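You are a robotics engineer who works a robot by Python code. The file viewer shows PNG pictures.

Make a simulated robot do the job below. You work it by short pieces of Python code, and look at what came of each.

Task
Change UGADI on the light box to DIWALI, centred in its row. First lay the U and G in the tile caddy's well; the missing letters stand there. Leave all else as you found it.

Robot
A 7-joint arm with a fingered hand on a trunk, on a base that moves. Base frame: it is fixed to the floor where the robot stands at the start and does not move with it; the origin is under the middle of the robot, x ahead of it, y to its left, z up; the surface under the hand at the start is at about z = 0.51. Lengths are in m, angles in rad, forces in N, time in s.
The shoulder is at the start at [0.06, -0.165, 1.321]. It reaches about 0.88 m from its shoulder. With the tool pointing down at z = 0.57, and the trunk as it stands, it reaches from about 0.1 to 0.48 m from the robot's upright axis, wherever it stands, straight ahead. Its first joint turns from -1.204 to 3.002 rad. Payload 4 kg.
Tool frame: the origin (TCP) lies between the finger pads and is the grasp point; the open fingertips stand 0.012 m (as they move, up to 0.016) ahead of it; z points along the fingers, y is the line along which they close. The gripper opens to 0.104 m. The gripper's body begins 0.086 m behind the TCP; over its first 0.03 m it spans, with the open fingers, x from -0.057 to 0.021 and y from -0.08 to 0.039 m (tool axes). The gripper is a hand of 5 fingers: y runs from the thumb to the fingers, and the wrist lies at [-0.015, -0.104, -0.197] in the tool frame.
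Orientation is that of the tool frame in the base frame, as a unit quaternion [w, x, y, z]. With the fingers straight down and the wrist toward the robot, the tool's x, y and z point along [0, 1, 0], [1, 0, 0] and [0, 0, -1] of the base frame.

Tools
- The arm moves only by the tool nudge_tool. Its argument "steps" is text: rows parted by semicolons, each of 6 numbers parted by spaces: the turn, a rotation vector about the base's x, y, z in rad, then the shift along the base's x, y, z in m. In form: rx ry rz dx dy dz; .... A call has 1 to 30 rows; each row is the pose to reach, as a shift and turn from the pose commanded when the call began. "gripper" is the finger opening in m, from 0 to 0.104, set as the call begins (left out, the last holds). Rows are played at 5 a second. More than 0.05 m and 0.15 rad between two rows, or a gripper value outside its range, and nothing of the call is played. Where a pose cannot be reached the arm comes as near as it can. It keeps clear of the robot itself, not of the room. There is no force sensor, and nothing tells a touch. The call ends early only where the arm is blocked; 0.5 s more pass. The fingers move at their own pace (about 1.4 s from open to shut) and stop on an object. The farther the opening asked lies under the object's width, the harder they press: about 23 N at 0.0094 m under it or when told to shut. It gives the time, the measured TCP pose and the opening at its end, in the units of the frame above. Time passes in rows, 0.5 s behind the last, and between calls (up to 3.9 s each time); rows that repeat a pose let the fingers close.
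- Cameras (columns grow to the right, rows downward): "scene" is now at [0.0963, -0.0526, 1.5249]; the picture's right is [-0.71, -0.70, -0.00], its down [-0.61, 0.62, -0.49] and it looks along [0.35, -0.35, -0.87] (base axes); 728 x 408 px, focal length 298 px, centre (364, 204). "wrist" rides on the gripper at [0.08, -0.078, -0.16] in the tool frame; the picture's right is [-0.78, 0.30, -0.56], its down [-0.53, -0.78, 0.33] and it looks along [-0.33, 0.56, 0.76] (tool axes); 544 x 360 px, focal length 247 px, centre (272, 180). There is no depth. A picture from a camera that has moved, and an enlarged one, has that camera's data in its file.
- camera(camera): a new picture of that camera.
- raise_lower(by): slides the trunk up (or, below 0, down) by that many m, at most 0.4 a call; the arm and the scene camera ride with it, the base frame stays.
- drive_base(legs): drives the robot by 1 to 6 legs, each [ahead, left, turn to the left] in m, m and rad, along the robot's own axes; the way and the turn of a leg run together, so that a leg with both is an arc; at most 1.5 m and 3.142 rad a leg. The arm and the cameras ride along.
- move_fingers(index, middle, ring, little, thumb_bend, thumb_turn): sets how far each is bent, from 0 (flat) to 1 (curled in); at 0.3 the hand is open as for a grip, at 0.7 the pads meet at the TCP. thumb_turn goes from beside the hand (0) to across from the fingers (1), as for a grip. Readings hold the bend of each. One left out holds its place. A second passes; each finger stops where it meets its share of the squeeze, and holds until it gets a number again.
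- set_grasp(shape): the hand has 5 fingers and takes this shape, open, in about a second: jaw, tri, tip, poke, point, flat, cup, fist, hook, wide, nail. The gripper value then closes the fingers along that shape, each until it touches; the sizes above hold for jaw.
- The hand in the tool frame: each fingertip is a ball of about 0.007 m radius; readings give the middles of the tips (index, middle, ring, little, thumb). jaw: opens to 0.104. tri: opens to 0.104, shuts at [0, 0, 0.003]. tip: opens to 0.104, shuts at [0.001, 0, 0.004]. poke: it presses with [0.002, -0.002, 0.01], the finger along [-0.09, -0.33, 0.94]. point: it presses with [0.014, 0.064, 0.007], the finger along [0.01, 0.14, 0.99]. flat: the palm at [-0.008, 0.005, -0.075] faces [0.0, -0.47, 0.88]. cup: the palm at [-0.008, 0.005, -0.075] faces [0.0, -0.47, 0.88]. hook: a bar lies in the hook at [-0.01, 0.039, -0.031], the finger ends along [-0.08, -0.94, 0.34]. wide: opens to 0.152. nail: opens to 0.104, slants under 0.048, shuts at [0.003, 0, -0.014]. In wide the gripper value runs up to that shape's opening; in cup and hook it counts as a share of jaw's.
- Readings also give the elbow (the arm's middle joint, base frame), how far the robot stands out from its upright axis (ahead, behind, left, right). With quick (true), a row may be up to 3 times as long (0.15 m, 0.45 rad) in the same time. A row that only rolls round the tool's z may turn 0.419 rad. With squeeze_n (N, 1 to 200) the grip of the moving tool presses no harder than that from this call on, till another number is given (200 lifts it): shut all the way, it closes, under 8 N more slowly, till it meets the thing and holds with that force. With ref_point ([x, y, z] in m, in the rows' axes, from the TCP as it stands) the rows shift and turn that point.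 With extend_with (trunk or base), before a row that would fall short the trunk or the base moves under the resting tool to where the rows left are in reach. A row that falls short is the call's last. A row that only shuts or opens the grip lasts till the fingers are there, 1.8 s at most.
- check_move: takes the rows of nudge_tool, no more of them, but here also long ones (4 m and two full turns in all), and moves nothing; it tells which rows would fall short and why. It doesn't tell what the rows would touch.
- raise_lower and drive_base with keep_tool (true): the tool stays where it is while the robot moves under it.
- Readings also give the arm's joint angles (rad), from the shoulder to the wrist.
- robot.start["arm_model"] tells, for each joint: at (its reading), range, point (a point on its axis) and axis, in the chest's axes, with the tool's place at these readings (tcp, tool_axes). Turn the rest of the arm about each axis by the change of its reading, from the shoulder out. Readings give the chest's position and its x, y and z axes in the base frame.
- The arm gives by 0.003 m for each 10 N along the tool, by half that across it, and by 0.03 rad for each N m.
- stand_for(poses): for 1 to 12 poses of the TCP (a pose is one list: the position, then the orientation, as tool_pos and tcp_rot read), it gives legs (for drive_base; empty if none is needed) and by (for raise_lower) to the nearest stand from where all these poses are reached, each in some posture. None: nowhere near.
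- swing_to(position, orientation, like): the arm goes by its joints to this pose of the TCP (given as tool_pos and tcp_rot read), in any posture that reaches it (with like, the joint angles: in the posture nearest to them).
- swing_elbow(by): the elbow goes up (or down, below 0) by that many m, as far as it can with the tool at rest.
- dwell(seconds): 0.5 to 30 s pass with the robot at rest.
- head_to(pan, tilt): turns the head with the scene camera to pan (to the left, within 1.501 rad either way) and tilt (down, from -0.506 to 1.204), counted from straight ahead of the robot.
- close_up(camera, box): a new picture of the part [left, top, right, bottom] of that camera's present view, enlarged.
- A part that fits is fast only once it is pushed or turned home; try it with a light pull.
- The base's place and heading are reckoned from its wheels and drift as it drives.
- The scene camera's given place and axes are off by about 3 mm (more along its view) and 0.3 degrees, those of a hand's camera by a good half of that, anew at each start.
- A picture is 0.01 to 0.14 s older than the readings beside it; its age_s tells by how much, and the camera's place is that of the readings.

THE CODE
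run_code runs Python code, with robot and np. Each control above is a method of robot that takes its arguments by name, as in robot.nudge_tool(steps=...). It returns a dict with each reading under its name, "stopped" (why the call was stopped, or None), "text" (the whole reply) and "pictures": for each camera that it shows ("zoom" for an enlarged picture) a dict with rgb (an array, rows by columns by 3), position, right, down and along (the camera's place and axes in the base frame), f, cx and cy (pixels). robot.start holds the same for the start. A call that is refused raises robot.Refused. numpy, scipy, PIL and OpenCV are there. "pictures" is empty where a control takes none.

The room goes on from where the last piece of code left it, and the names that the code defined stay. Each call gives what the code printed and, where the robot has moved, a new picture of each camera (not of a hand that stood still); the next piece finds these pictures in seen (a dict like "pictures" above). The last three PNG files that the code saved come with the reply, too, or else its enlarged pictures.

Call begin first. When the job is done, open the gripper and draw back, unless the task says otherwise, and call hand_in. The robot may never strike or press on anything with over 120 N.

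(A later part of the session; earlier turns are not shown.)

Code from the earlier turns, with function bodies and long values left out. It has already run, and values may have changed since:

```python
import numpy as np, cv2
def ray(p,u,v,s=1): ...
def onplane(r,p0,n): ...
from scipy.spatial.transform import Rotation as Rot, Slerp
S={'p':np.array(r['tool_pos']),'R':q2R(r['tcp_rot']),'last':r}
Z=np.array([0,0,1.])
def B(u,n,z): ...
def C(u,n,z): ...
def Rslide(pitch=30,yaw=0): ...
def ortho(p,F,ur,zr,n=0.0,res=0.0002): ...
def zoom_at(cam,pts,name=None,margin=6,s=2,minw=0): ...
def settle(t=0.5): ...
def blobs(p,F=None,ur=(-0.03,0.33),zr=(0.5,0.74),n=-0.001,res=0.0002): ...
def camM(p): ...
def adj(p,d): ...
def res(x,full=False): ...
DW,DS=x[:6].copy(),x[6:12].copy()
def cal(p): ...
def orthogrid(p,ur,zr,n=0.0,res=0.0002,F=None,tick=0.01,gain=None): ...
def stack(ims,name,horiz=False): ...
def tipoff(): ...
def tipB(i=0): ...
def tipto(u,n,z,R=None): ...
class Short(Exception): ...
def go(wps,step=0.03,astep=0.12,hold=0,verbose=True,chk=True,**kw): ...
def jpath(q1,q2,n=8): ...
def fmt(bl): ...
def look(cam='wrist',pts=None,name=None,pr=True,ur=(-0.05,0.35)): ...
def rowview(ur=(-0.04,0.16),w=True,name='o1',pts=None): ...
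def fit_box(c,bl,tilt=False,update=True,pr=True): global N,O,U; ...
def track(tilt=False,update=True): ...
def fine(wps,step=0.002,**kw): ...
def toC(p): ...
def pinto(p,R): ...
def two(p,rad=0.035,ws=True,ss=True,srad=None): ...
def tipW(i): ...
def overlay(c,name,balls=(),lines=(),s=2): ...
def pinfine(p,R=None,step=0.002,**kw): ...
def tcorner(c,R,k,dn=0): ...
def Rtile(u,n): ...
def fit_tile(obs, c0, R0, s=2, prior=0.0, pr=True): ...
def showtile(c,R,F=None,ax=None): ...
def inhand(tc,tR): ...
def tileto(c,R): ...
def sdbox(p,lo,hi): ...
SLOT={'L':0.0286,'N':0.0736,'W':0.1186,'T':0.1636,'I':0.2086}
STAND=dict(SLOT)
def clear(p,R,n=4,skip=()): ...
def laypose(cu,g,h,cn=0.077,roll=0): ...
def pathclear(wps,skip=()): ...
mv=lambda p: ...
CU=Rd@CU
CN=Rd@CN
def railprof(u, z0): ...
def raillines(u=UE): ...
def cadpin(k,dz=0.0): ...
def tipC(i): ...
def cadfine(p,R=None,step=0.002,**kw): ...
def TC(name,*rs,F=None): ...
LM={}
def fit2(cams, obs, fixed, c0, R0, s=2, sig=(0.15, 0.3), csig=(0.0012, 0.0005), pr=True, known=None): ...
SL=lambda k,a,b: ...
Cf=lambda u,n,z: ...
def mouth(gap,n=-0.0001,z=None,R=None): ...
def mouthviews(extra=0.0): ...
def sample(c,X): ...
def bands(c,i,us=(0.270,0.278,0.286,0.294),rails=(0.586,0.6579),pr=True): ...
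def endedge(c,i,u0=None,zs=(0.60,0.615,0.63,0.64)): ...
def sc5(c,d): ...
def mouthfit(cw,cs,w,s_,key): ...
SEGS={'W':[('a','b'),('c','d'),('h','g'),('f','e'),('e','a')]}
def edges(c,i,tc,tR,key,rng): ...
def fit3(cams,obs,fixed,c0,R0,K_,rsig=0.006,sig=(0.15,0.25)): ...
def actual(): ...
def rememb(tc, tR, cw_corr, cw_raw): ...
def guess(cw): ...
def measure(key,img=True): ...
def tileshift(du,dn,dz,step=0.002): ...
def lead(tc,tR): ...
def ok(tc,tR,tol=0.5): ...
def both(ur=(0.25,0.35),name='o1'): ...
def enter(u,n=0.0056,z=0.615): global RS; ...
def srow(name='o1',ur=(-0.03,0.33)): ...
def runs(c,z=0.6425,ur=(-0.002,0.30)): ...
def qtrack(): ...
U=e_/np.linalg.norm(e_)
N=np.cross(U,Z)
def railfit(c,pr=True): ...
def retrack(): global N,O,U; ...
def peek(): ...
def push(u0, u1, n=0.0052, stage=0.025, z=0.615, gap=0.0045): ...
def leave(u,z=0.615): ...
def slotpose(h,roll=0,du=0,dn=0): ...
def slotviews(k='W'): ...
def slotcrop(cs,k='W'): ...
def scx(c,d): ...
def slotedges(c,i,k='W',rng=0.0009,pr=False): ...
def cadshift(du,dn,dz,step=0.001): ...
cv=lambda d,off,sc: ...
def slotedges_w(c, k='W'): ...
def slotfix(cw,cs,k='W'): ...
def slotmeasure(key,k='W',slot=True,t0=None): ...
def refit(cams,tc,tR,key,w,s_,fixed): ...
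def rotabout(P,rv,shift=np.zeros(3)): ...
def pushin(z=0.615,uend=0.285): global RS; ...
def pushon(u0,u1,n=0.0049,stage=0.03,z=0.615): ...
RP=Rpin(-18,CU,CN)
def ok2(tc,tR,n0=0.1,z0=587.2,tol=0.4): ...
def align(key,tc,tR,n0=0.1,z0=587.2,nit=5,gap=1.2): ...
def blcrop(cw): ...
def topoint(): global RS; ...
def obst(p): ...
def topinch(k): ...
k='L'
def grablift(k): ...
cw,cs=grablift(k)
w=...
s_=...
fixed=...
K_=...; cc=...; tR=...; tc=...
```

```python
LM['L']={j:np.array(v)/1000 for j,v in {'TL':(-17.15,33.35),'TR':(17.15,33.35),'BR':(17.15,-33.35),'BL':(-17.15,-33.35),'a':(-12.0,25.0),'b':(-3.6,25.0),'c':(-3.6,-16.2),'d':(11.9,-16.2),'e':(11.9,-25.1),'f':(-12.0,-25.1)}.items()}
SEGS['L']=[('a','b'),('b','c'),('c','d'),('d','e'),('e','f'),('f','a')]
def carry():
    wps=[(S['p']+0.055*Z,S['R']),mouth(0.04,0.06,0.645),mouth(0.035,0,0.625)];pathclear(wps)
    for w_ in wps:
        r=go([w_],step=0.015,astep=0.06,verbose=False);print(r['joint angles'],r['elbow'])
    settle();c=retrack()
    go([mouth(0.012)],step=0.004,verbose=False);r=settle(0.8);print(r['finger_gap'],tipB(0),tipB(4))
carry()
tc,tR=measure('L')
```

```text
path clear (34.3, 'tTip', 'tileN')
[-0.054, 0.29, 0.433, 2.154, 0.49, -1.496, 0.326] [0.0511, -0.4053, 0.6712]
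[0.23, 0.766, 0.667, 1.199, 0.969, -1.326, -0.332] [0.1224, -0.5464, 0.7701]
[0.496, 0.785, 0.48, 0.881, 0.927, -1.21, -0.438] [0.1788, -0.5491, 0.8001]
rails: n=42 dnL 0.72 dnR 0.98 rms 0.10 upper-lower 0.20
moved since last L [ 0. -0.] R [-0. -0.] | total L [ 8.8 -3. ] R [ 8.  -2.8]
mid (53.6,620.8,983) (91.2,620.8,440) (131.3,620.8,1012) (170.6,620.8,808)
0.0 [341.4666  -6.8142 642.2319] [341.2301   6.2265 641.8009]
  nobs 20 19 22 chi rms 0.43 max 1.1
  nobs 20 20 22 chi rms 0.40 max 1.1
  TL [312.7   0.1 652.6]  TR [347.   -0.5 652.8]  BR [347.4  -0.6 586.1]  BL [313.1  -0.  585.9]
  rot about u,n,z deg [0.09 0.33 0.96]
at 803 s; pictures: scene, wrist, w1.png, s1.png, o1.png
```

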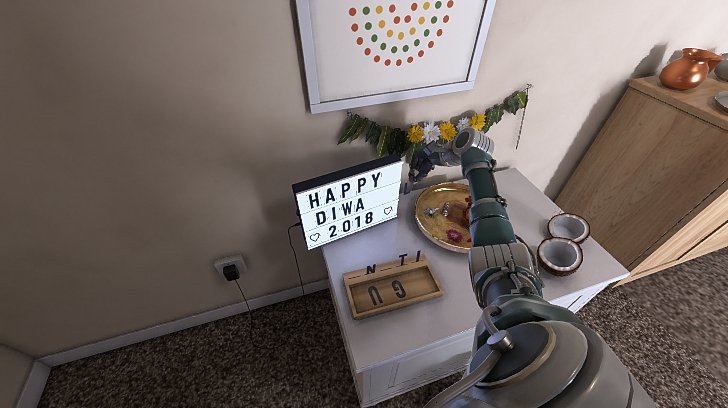

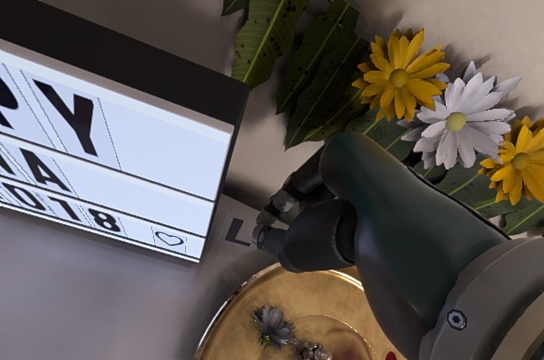

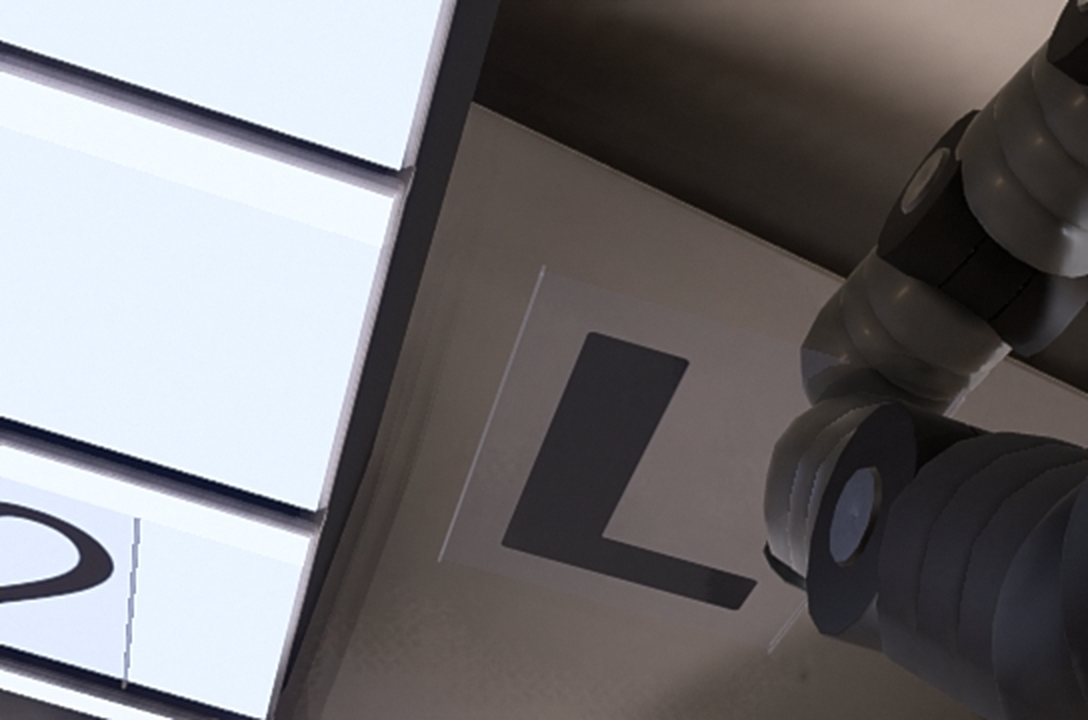

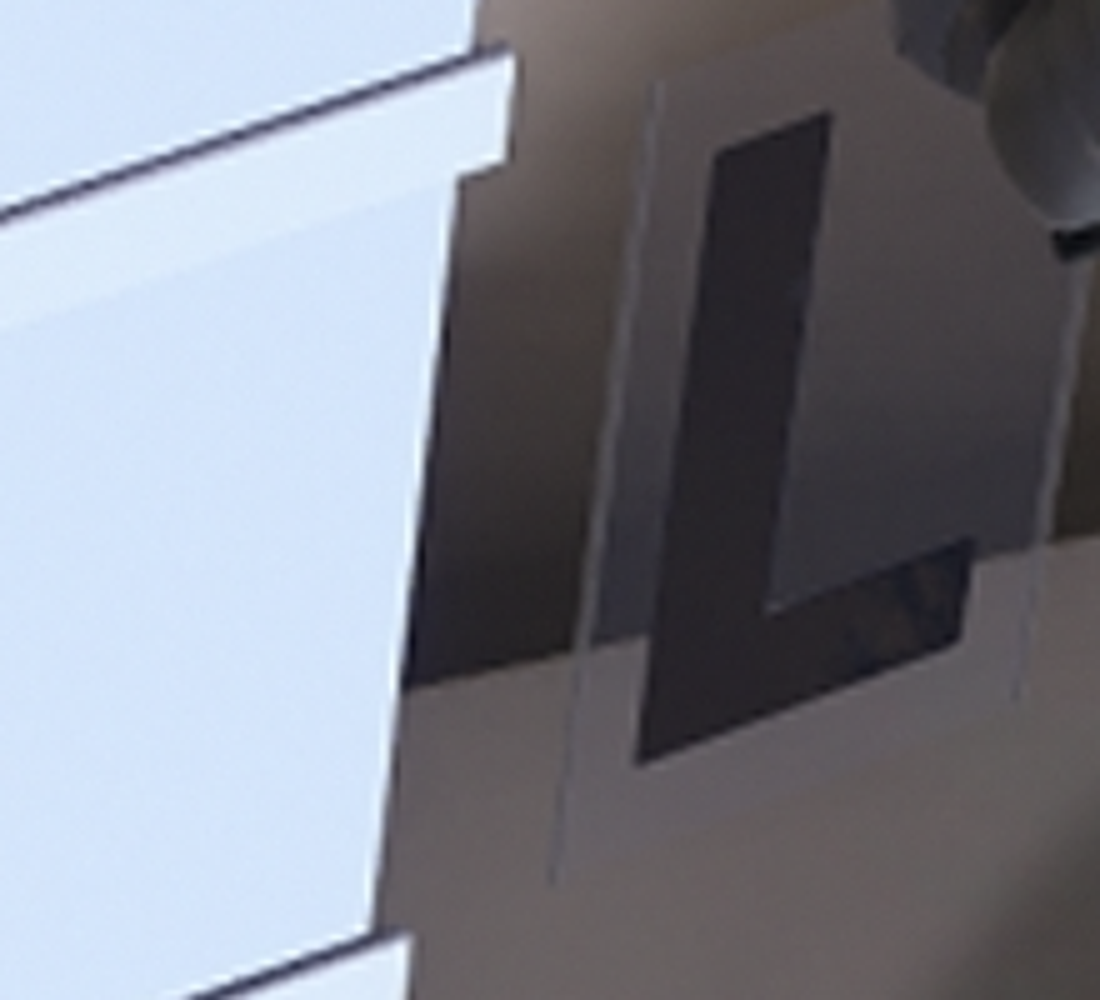

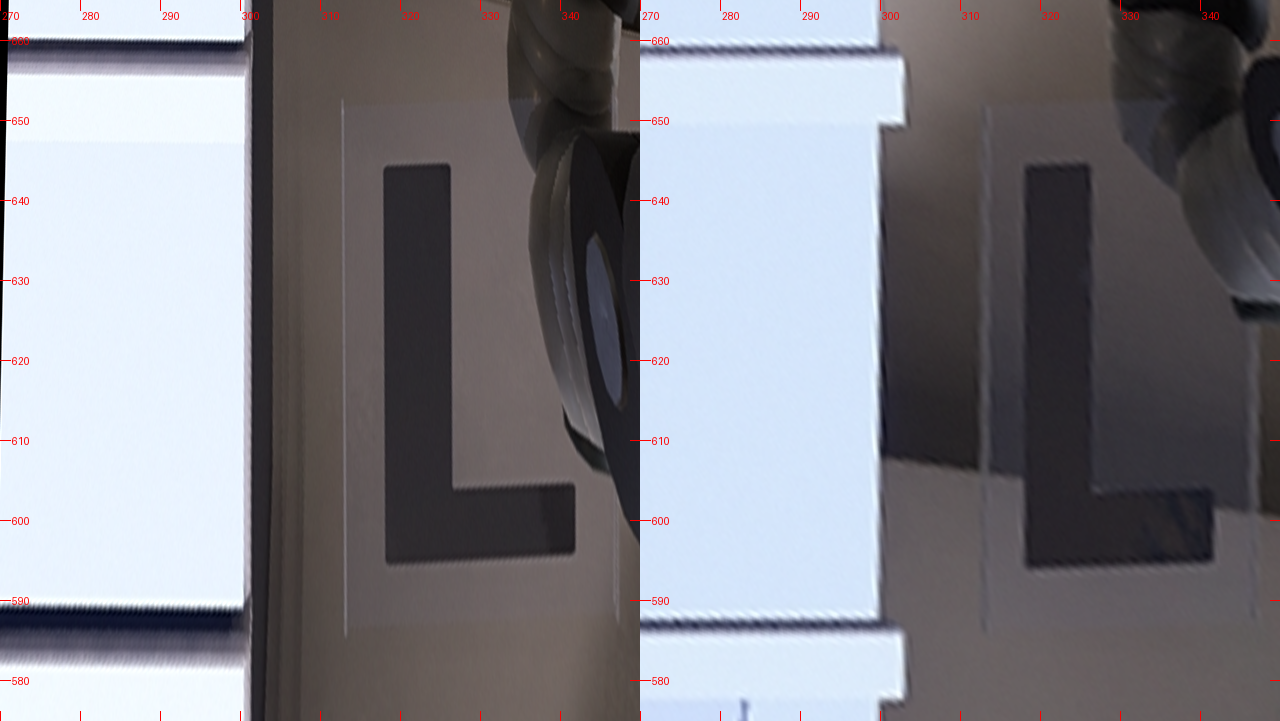

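```python
rememb(tc,tR,S['ccams'][0],None)
def aimBL(tc,tR,u,n,z,roll,gain=1.0,rot=True):
    Rt=Rot.from_rotvec(N*np.radians(roll)).as_matrix()@Rtile(U,N)
    rv=Rot.from_matrix(Rt@tR.T).as_rotvec()*(1 if rot else 0)
    P=tcorner(tc,tR,'BL');d=B(u,n,z)-P
    d=U*(d@U)+(N*(d@N)+Z*d[2])*gain
    return rotabout(P,rv,d)
wp=aimBL(tc,tR,0.306,-0.0001,0.5878,-2.0)
go([wp],step=0.002,astep=0.01,verbose=False);settle(0.7)
tc,tR=measure('L',img=False);rememb(tc,tR,S['ccams'][0],None)
wp=aimBL(tc,tR,0.3028,-0.0001,0.5878,-2.0,gain=0.6,rot=False)
go([wp],step=0.001,astep=0.01,verbose=False);settle(0.7)
tc,tR=measure('L');rememb(tc,tR,S['ccams'][0],None)
x0,y0=blcrop(S['ccams'][0])
```

```text
nobs 20 20 22 chi rms 0.43 max 1.1
  nobs 20 20 22 chi rms 0.44 max 1.1
  TL [308.9  -0.2 654.3]  TR [343.1  -0.3 653.1]  BR [340.8  -0.3 586.4]  BL [306.5  -0.2 587.6]
  rot about u,n,z deg [ 0.02 -2.02  0.16]
  nobs 20 20 22 chi rms 0.47 max 1.1
  nobs 20 20 22 chi rms 0.45 max 0.9
  TL [305.2  -0.2 654.8]  TR [339.5  -0.  653.6]  BR [337.1   0.6 586.9]  BL [302.8   0.4 588.2]
  rot about u,n,z deg [-0.5  -2.08 -0.24]
at 806 s; pictures: scene, wrist, s1.png, o1.png, o2.png
```

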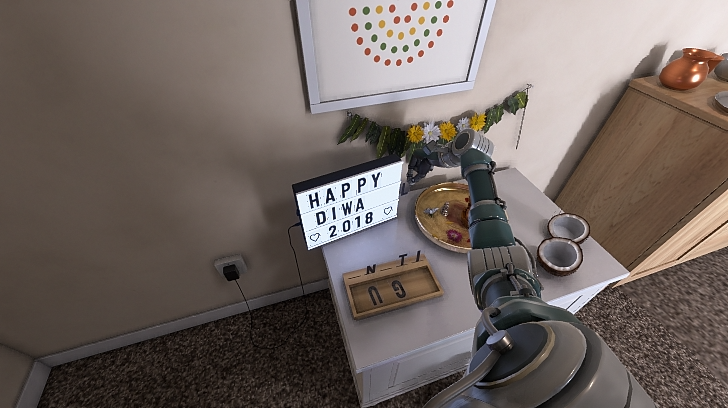

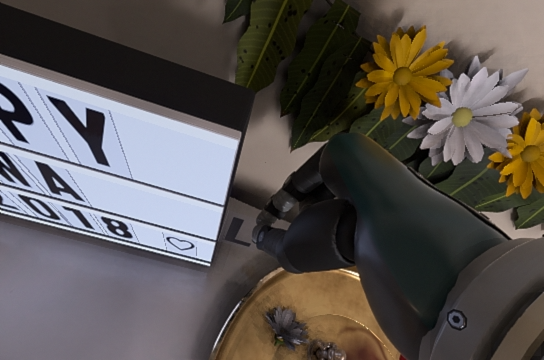

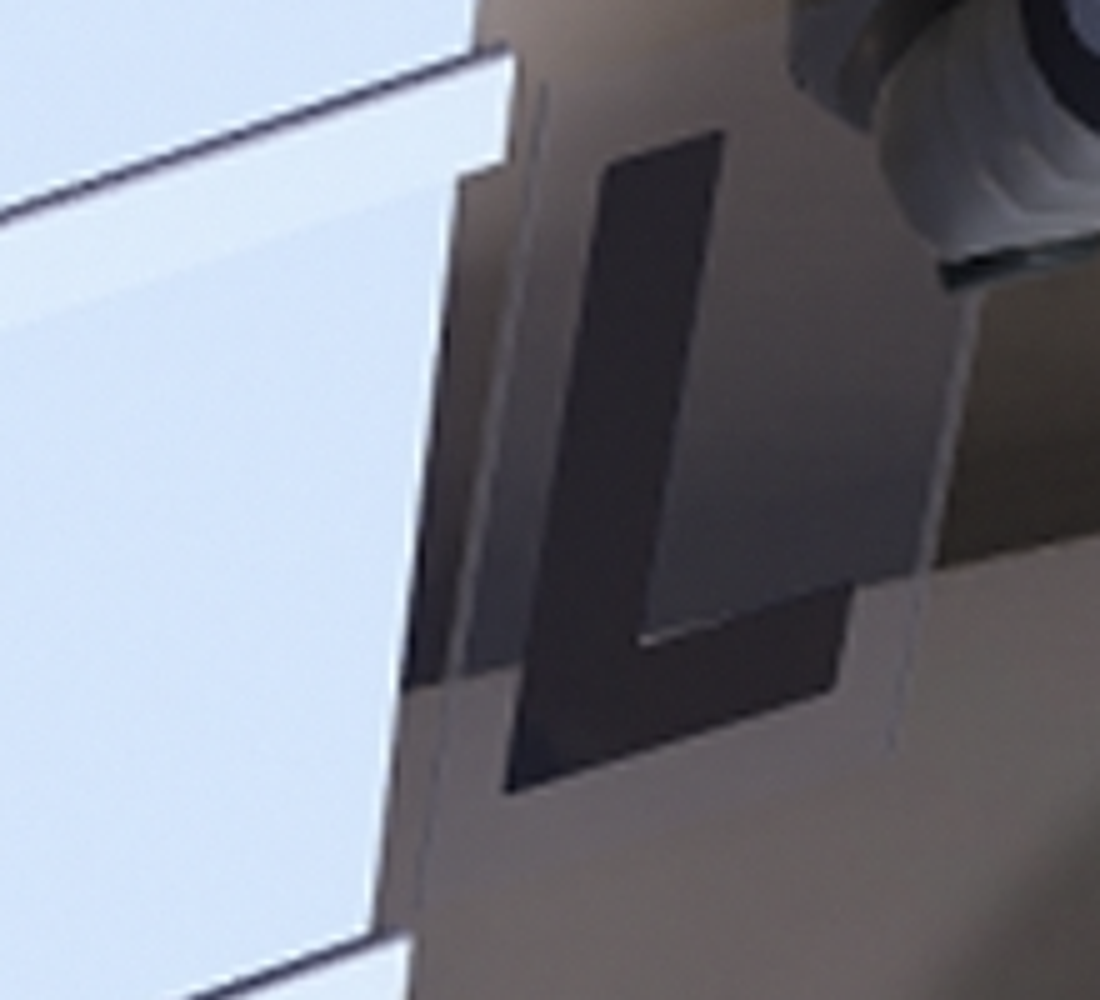

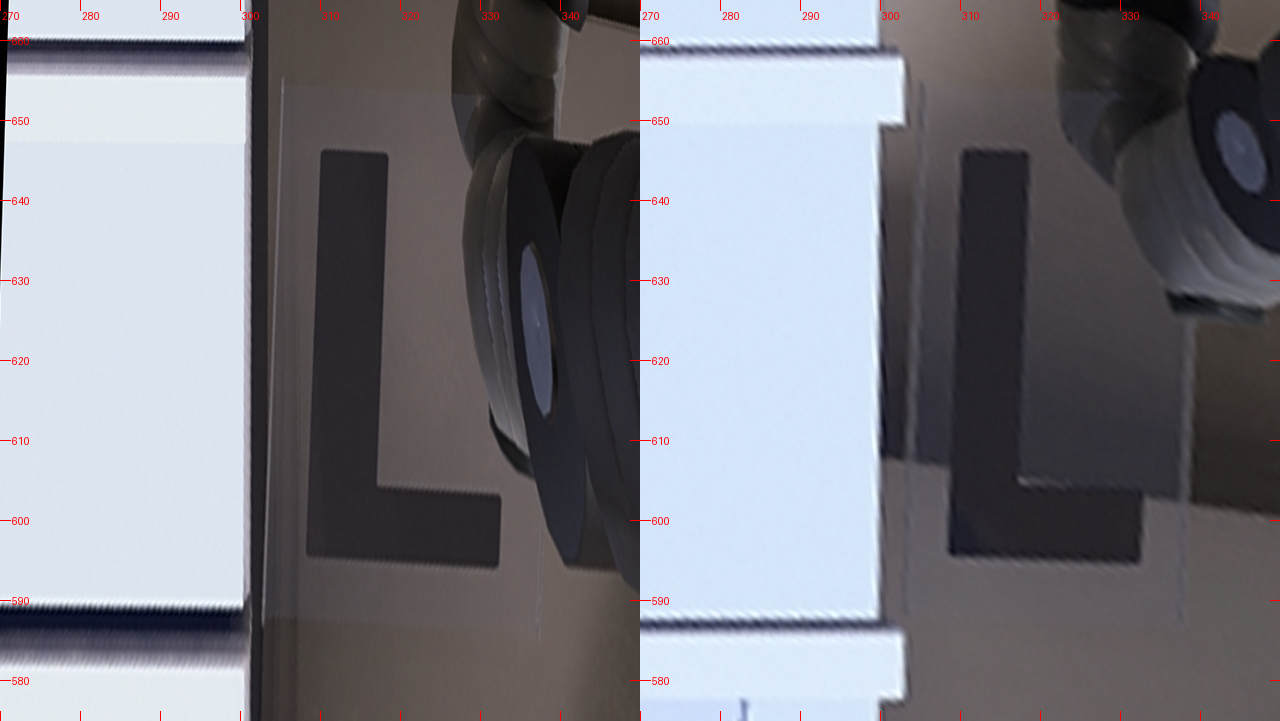

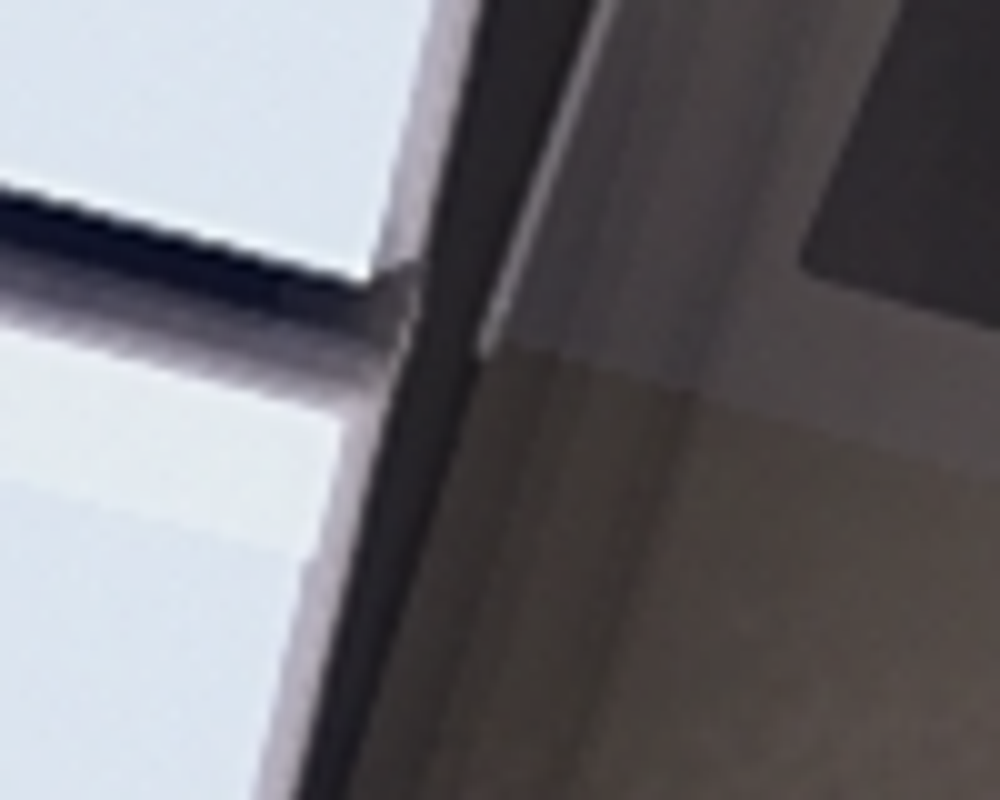

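```python
tileshift(-0.003,-0.0003,-0.0002,step=0.001)
tc,tR=measure('L');rememb(tc,tR,S['ccams'][0],None)
x0,y0=blcrop(S['ccams'][0])
```

```text
errB [ 0.7  1.6 -1.4]
  nobs 20 20 22 chi rms 0.54 max 2.0
  nobs 20 20 22 chi rms 0.53 max 2.0
  TL [302.3  -1.1 655. ]  TR [336.5  -0.9 653.9]  BR [334.5  -0.3 587.2]  BL [300.2  -0.4 588.3]
  rot about u,n,z deg [-0.57 -1.77 -0.24]
at 808 s; pictures: scene, wrist, s1.png, o1.png, o2.png
```

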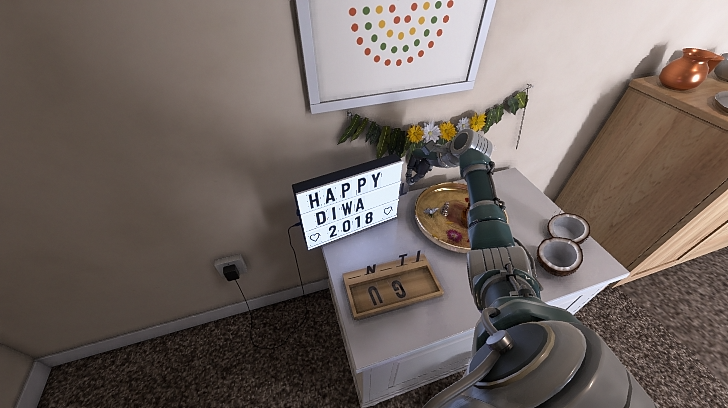

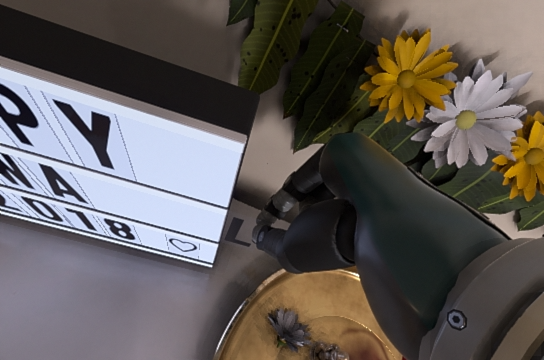

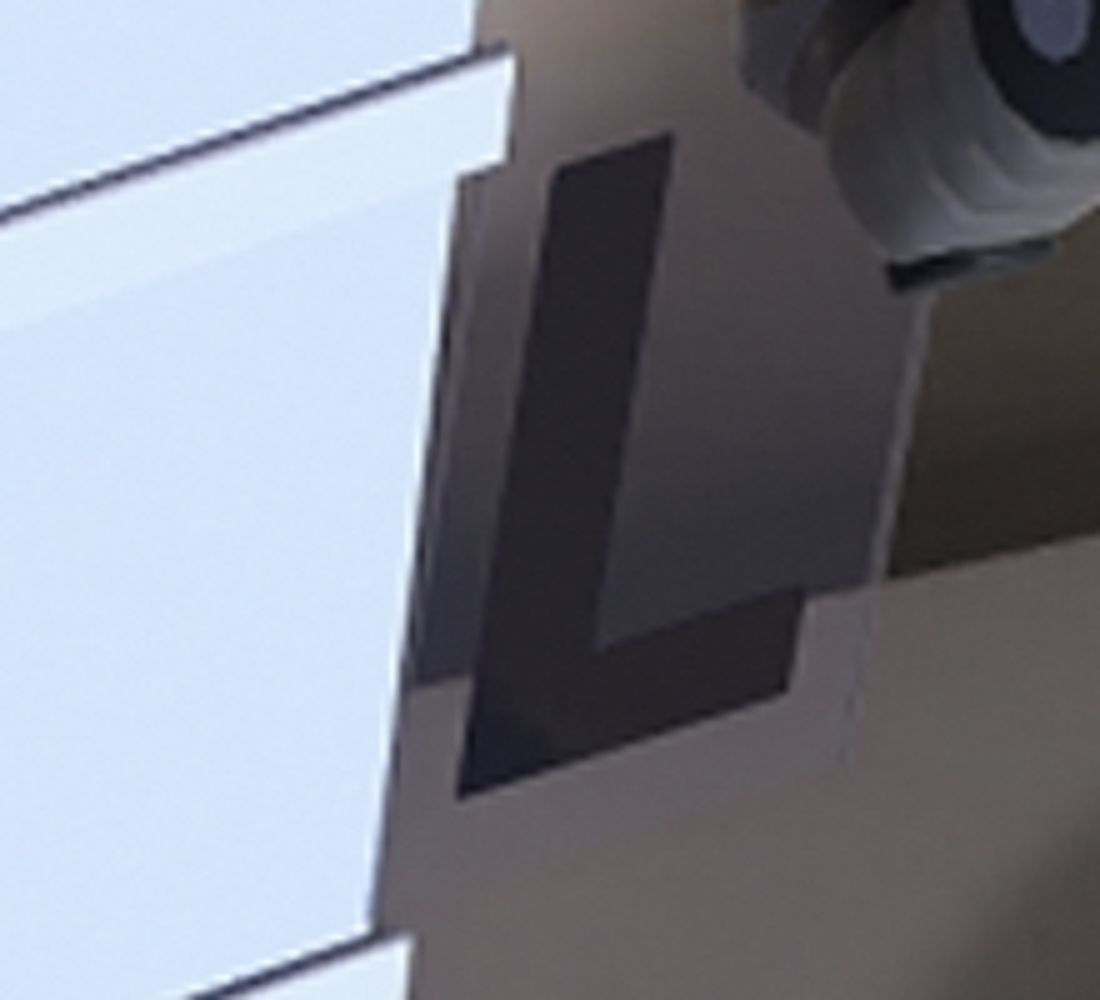

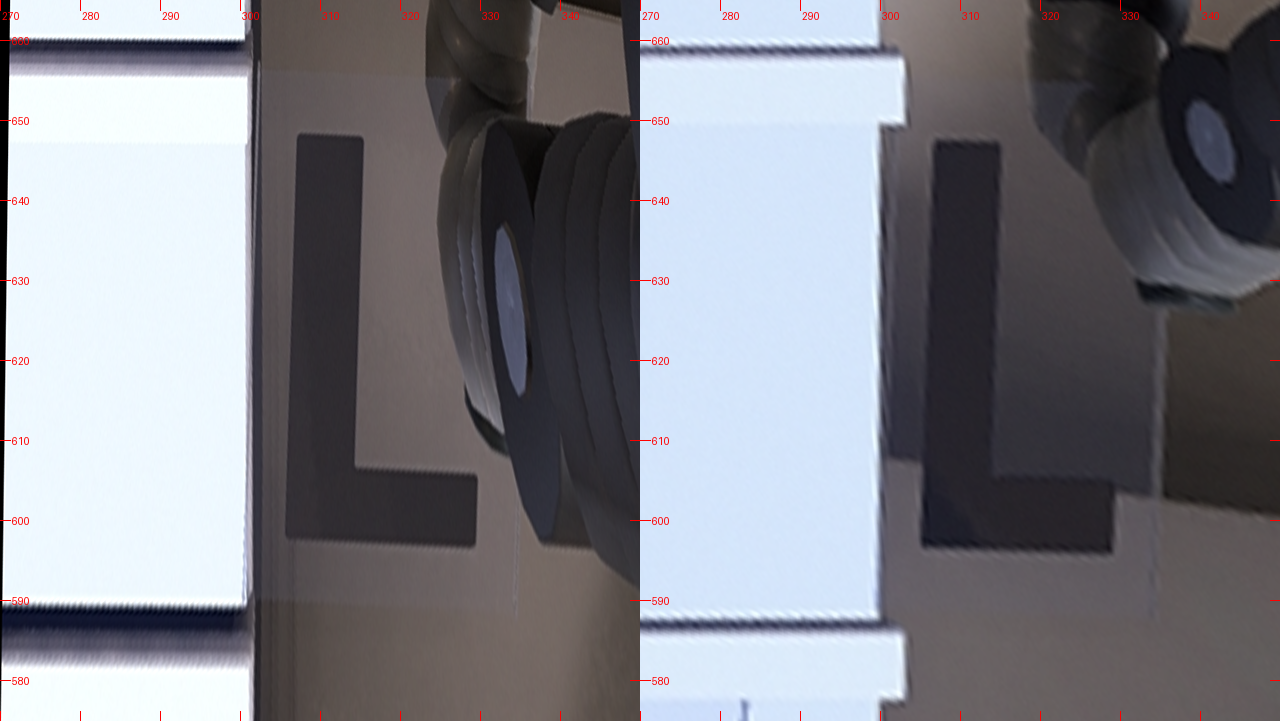

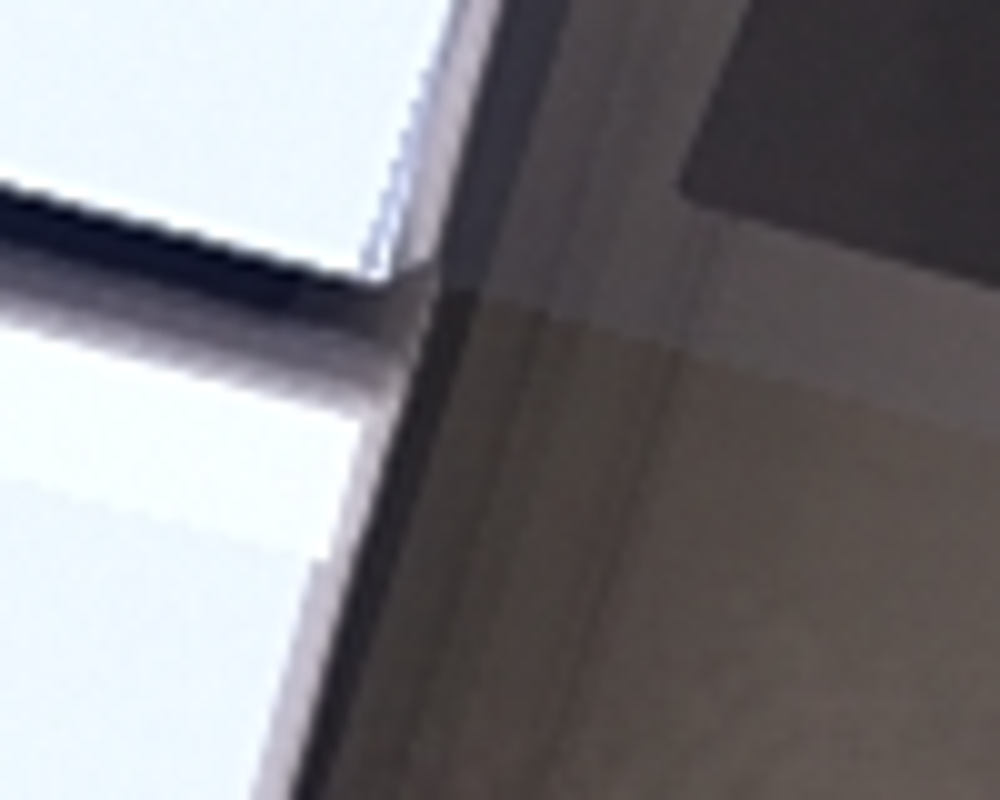

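```python
P=tcorner(tc,tR,'BL')
wp=rotabout(P,U*np.radians(0.45),0.0003*N-0.0013*Z)
go([wp],step=0.0007,astep=0.008,verbose=False);settle(0.7)
tc,tR=measure('L');rememb(tc,tR,S['ccams'][0],None)
x0,y0=blcrop(S['ccams'][0])
```

```text
nobs 20 20 22 chi rms 0.57 max 2.0
  nobs 20 20 22 chi rms 0.56 max 2.0
  TL [301.5  -0.4 653.8]  TR [335.8  -0.2 652.4]  BR [332.9  -0.2 585.7]  BL [298.6  -0.4 587.2]
  rot about u,n,z deg [-0.05 -2.49 -0.36]
at 809 s; pictures: scene, wrist, s1.png, o1.png, o2.png
```

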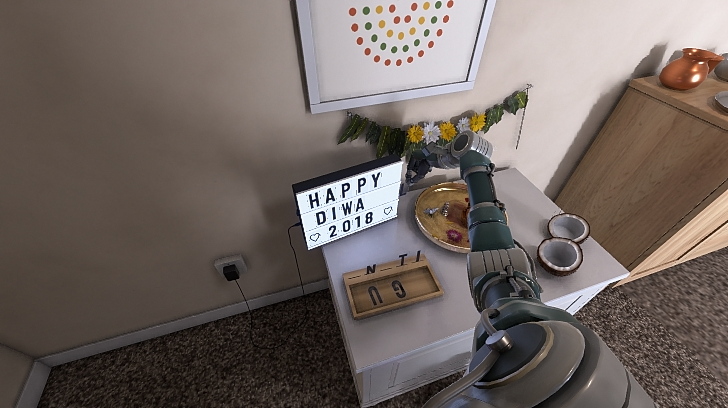

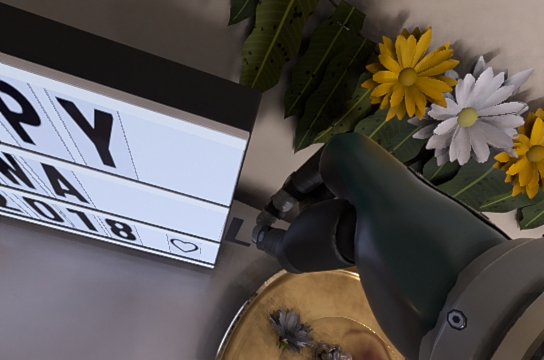

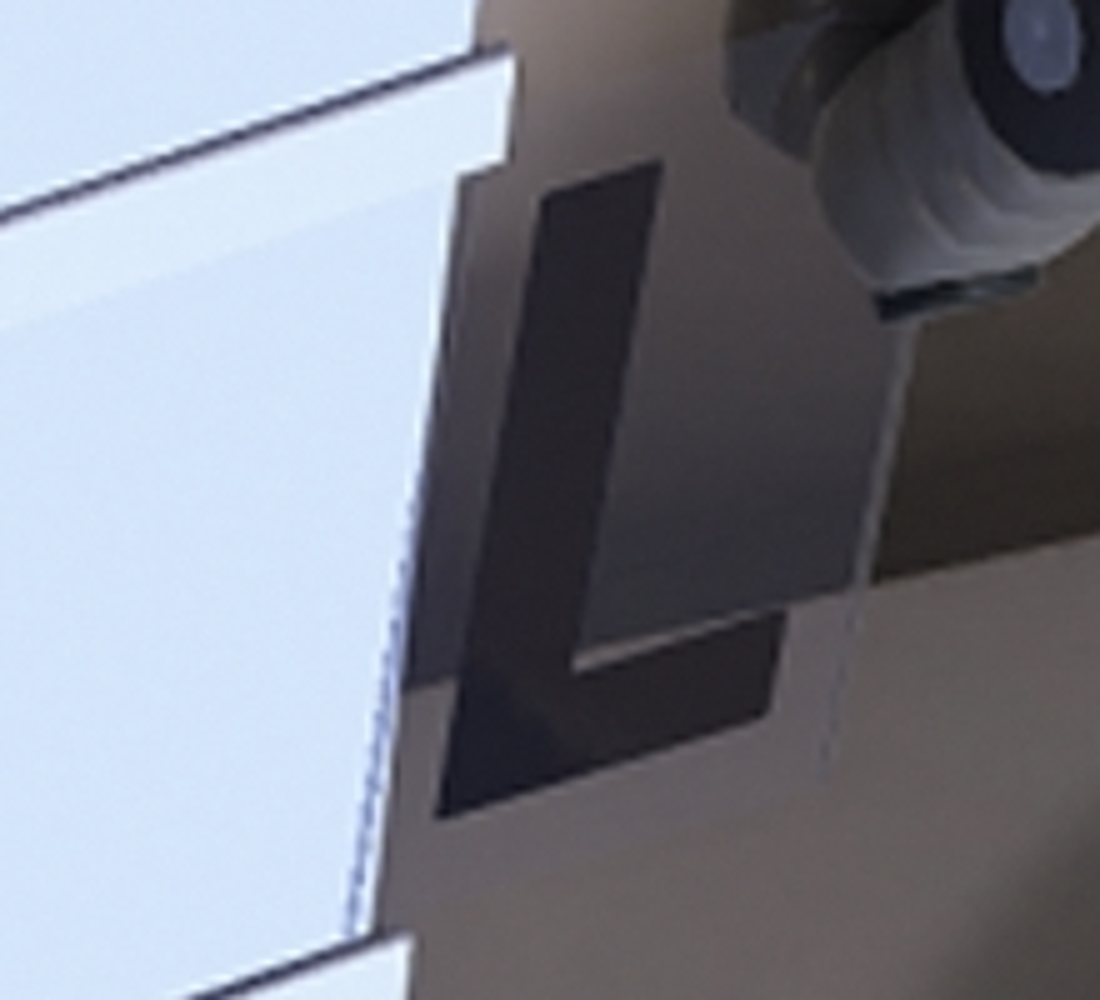

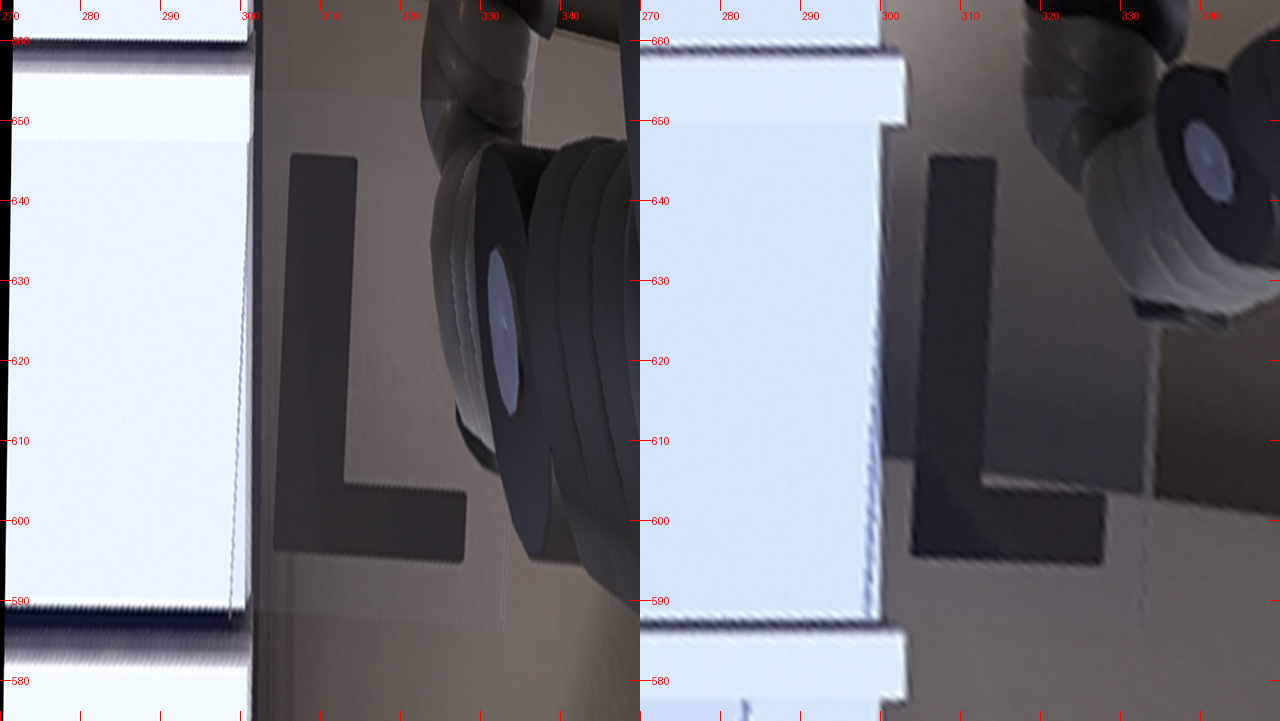

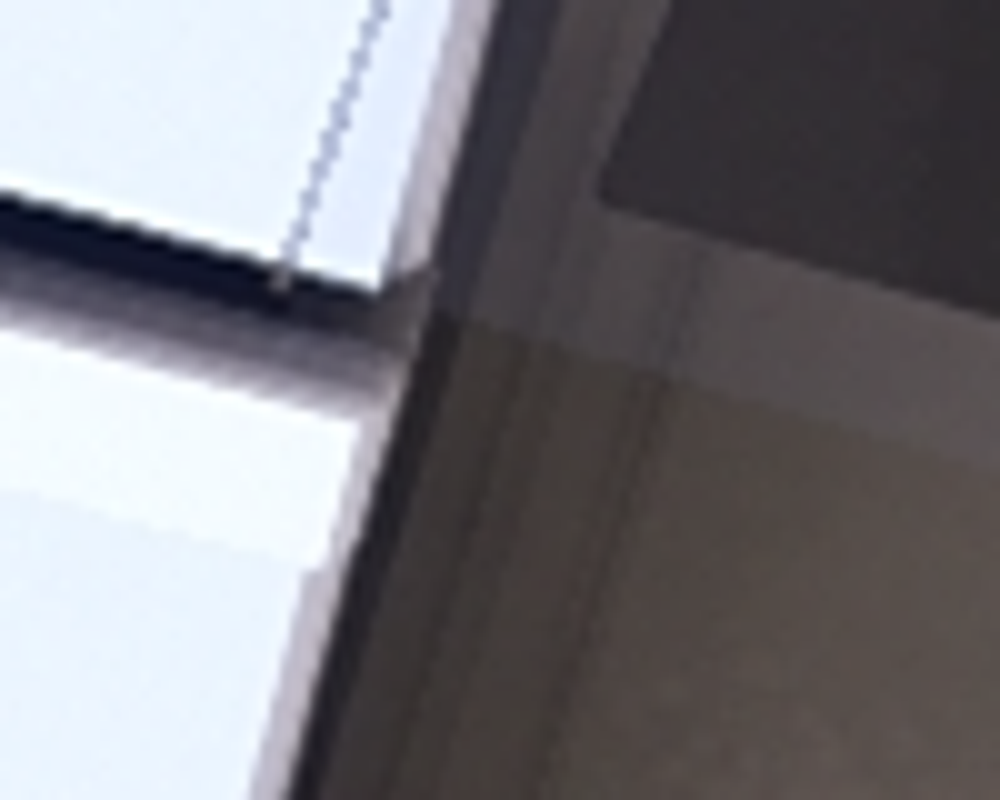

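```python
P=tcorner(tc,tR,'BL')
wp=rotabout(P,N*np.radians(2.2),0.0003*N-0.0001*Z-0.002*U)
go([wp],step=0.0008,astep=0.008,verbose=False);settle(0.7)
tc,tR=measure('L');rememb(tc,tR,S['ccams'][0],None);print(tipB(0),tipB(4))
```

```text
nobs 20 13 22 chi rms 1.49 max 5.3
  nobs 20 18 22 chi rms 1.22 max 4.8
  TL [296.2   0.1 653.4]  TR [330.5   0.8 653.1]  BR [329.9   1.  586.4]  BL [295.6   0.3 586.7]
  rot about u,n,z deg [-0.15 -0.5  -1.17]
[326.4825  -4.4028 645.0573] [326.1696   6.9847 643.8746]
at 812 s; pictures: scene, wrist, w1.png, s1.png, o1.png
```

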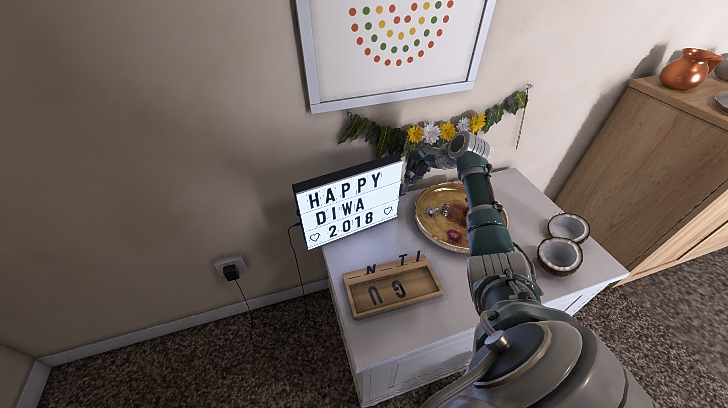

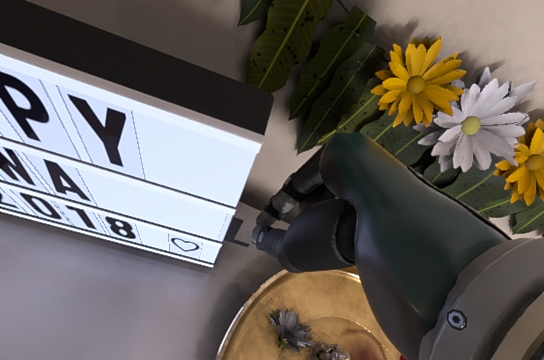

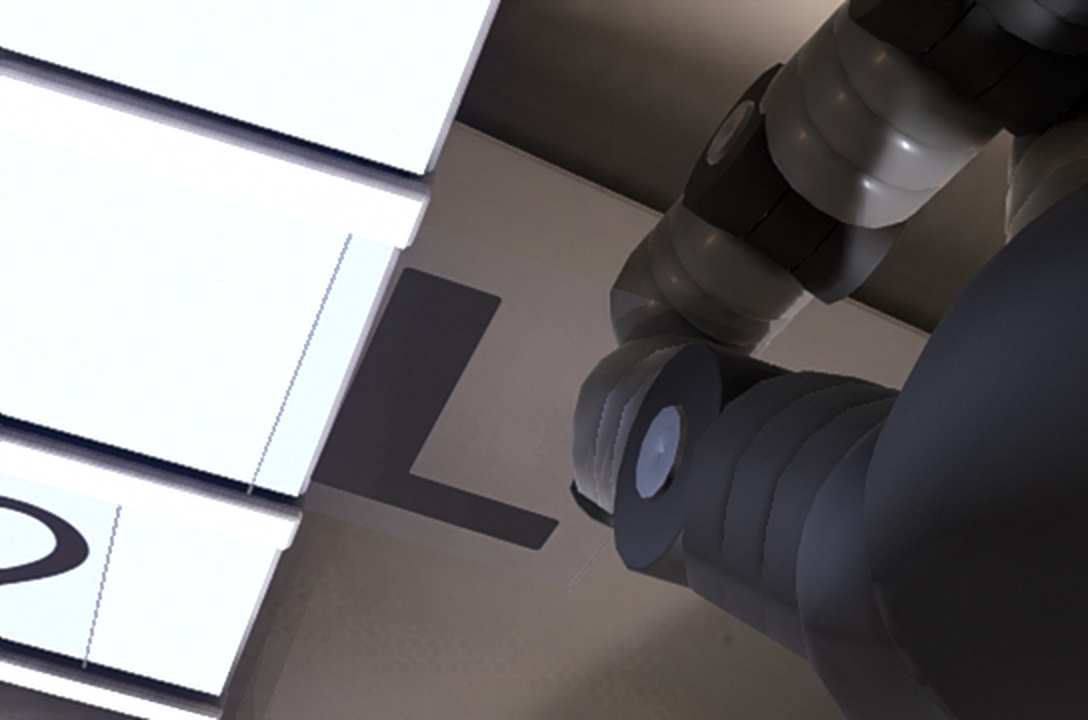

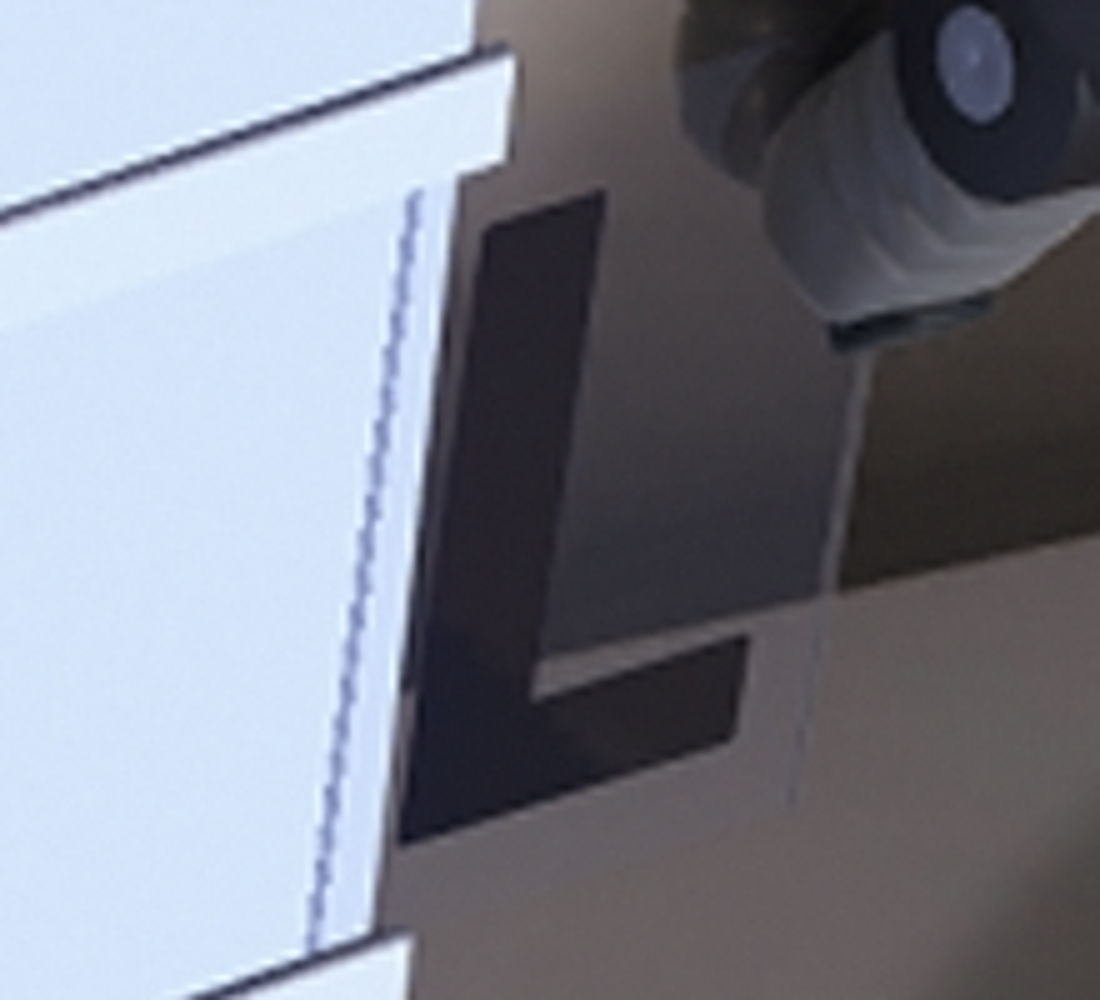

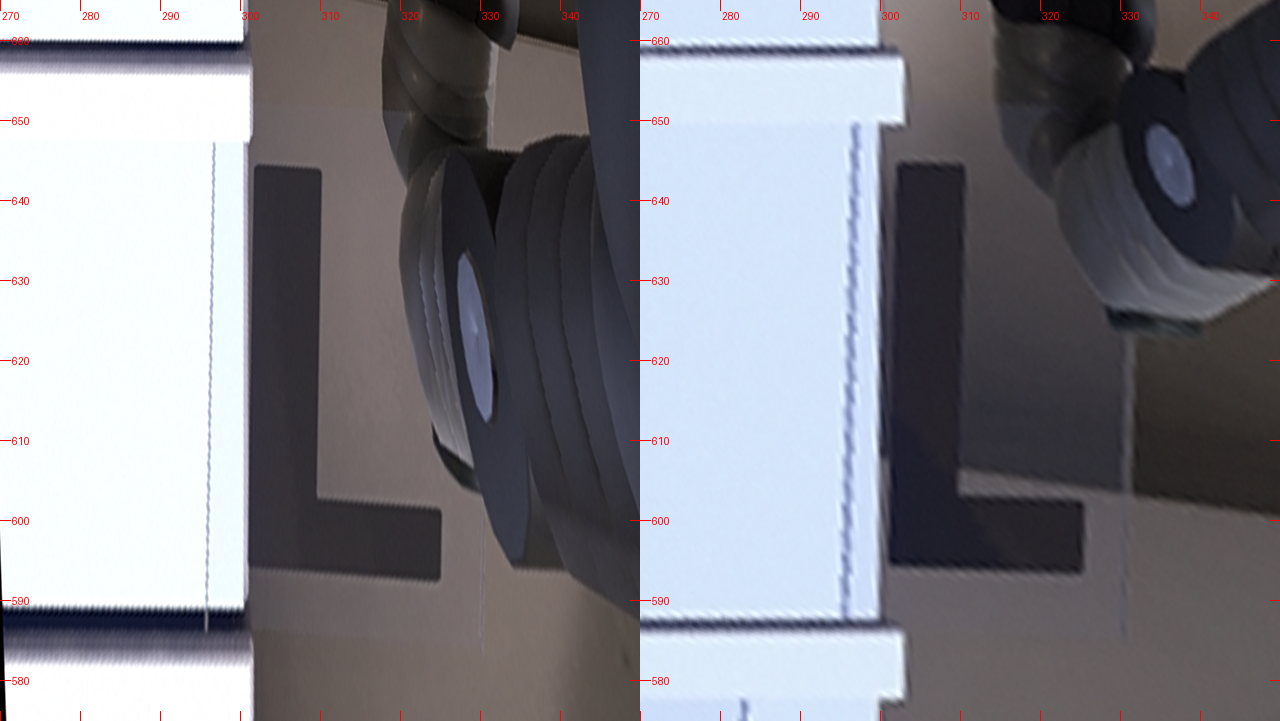

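```python
tileshift(-0.005,-0.0005,0.0005,step=0.001)
tileshift(-0.010,0,0,step=0.001)
cw,cs=mouthviews();stack([orthogrid(c_,(0.27,0.35),(0.575,0.665),0,0.000125) for c_ in (cw,cs)],'o1',True);print(tipB(0),tipB(4))
```

```text
errB [ 0.6  0.4 -1.9]
errB [-0.1  0.6 -2.1]
[310.755   -4.1841 644.4573] [310.4422   7.2033 643.2746]
at 817 s; pictures: scene, wrist, w1.png, s1.png, o1.png
```

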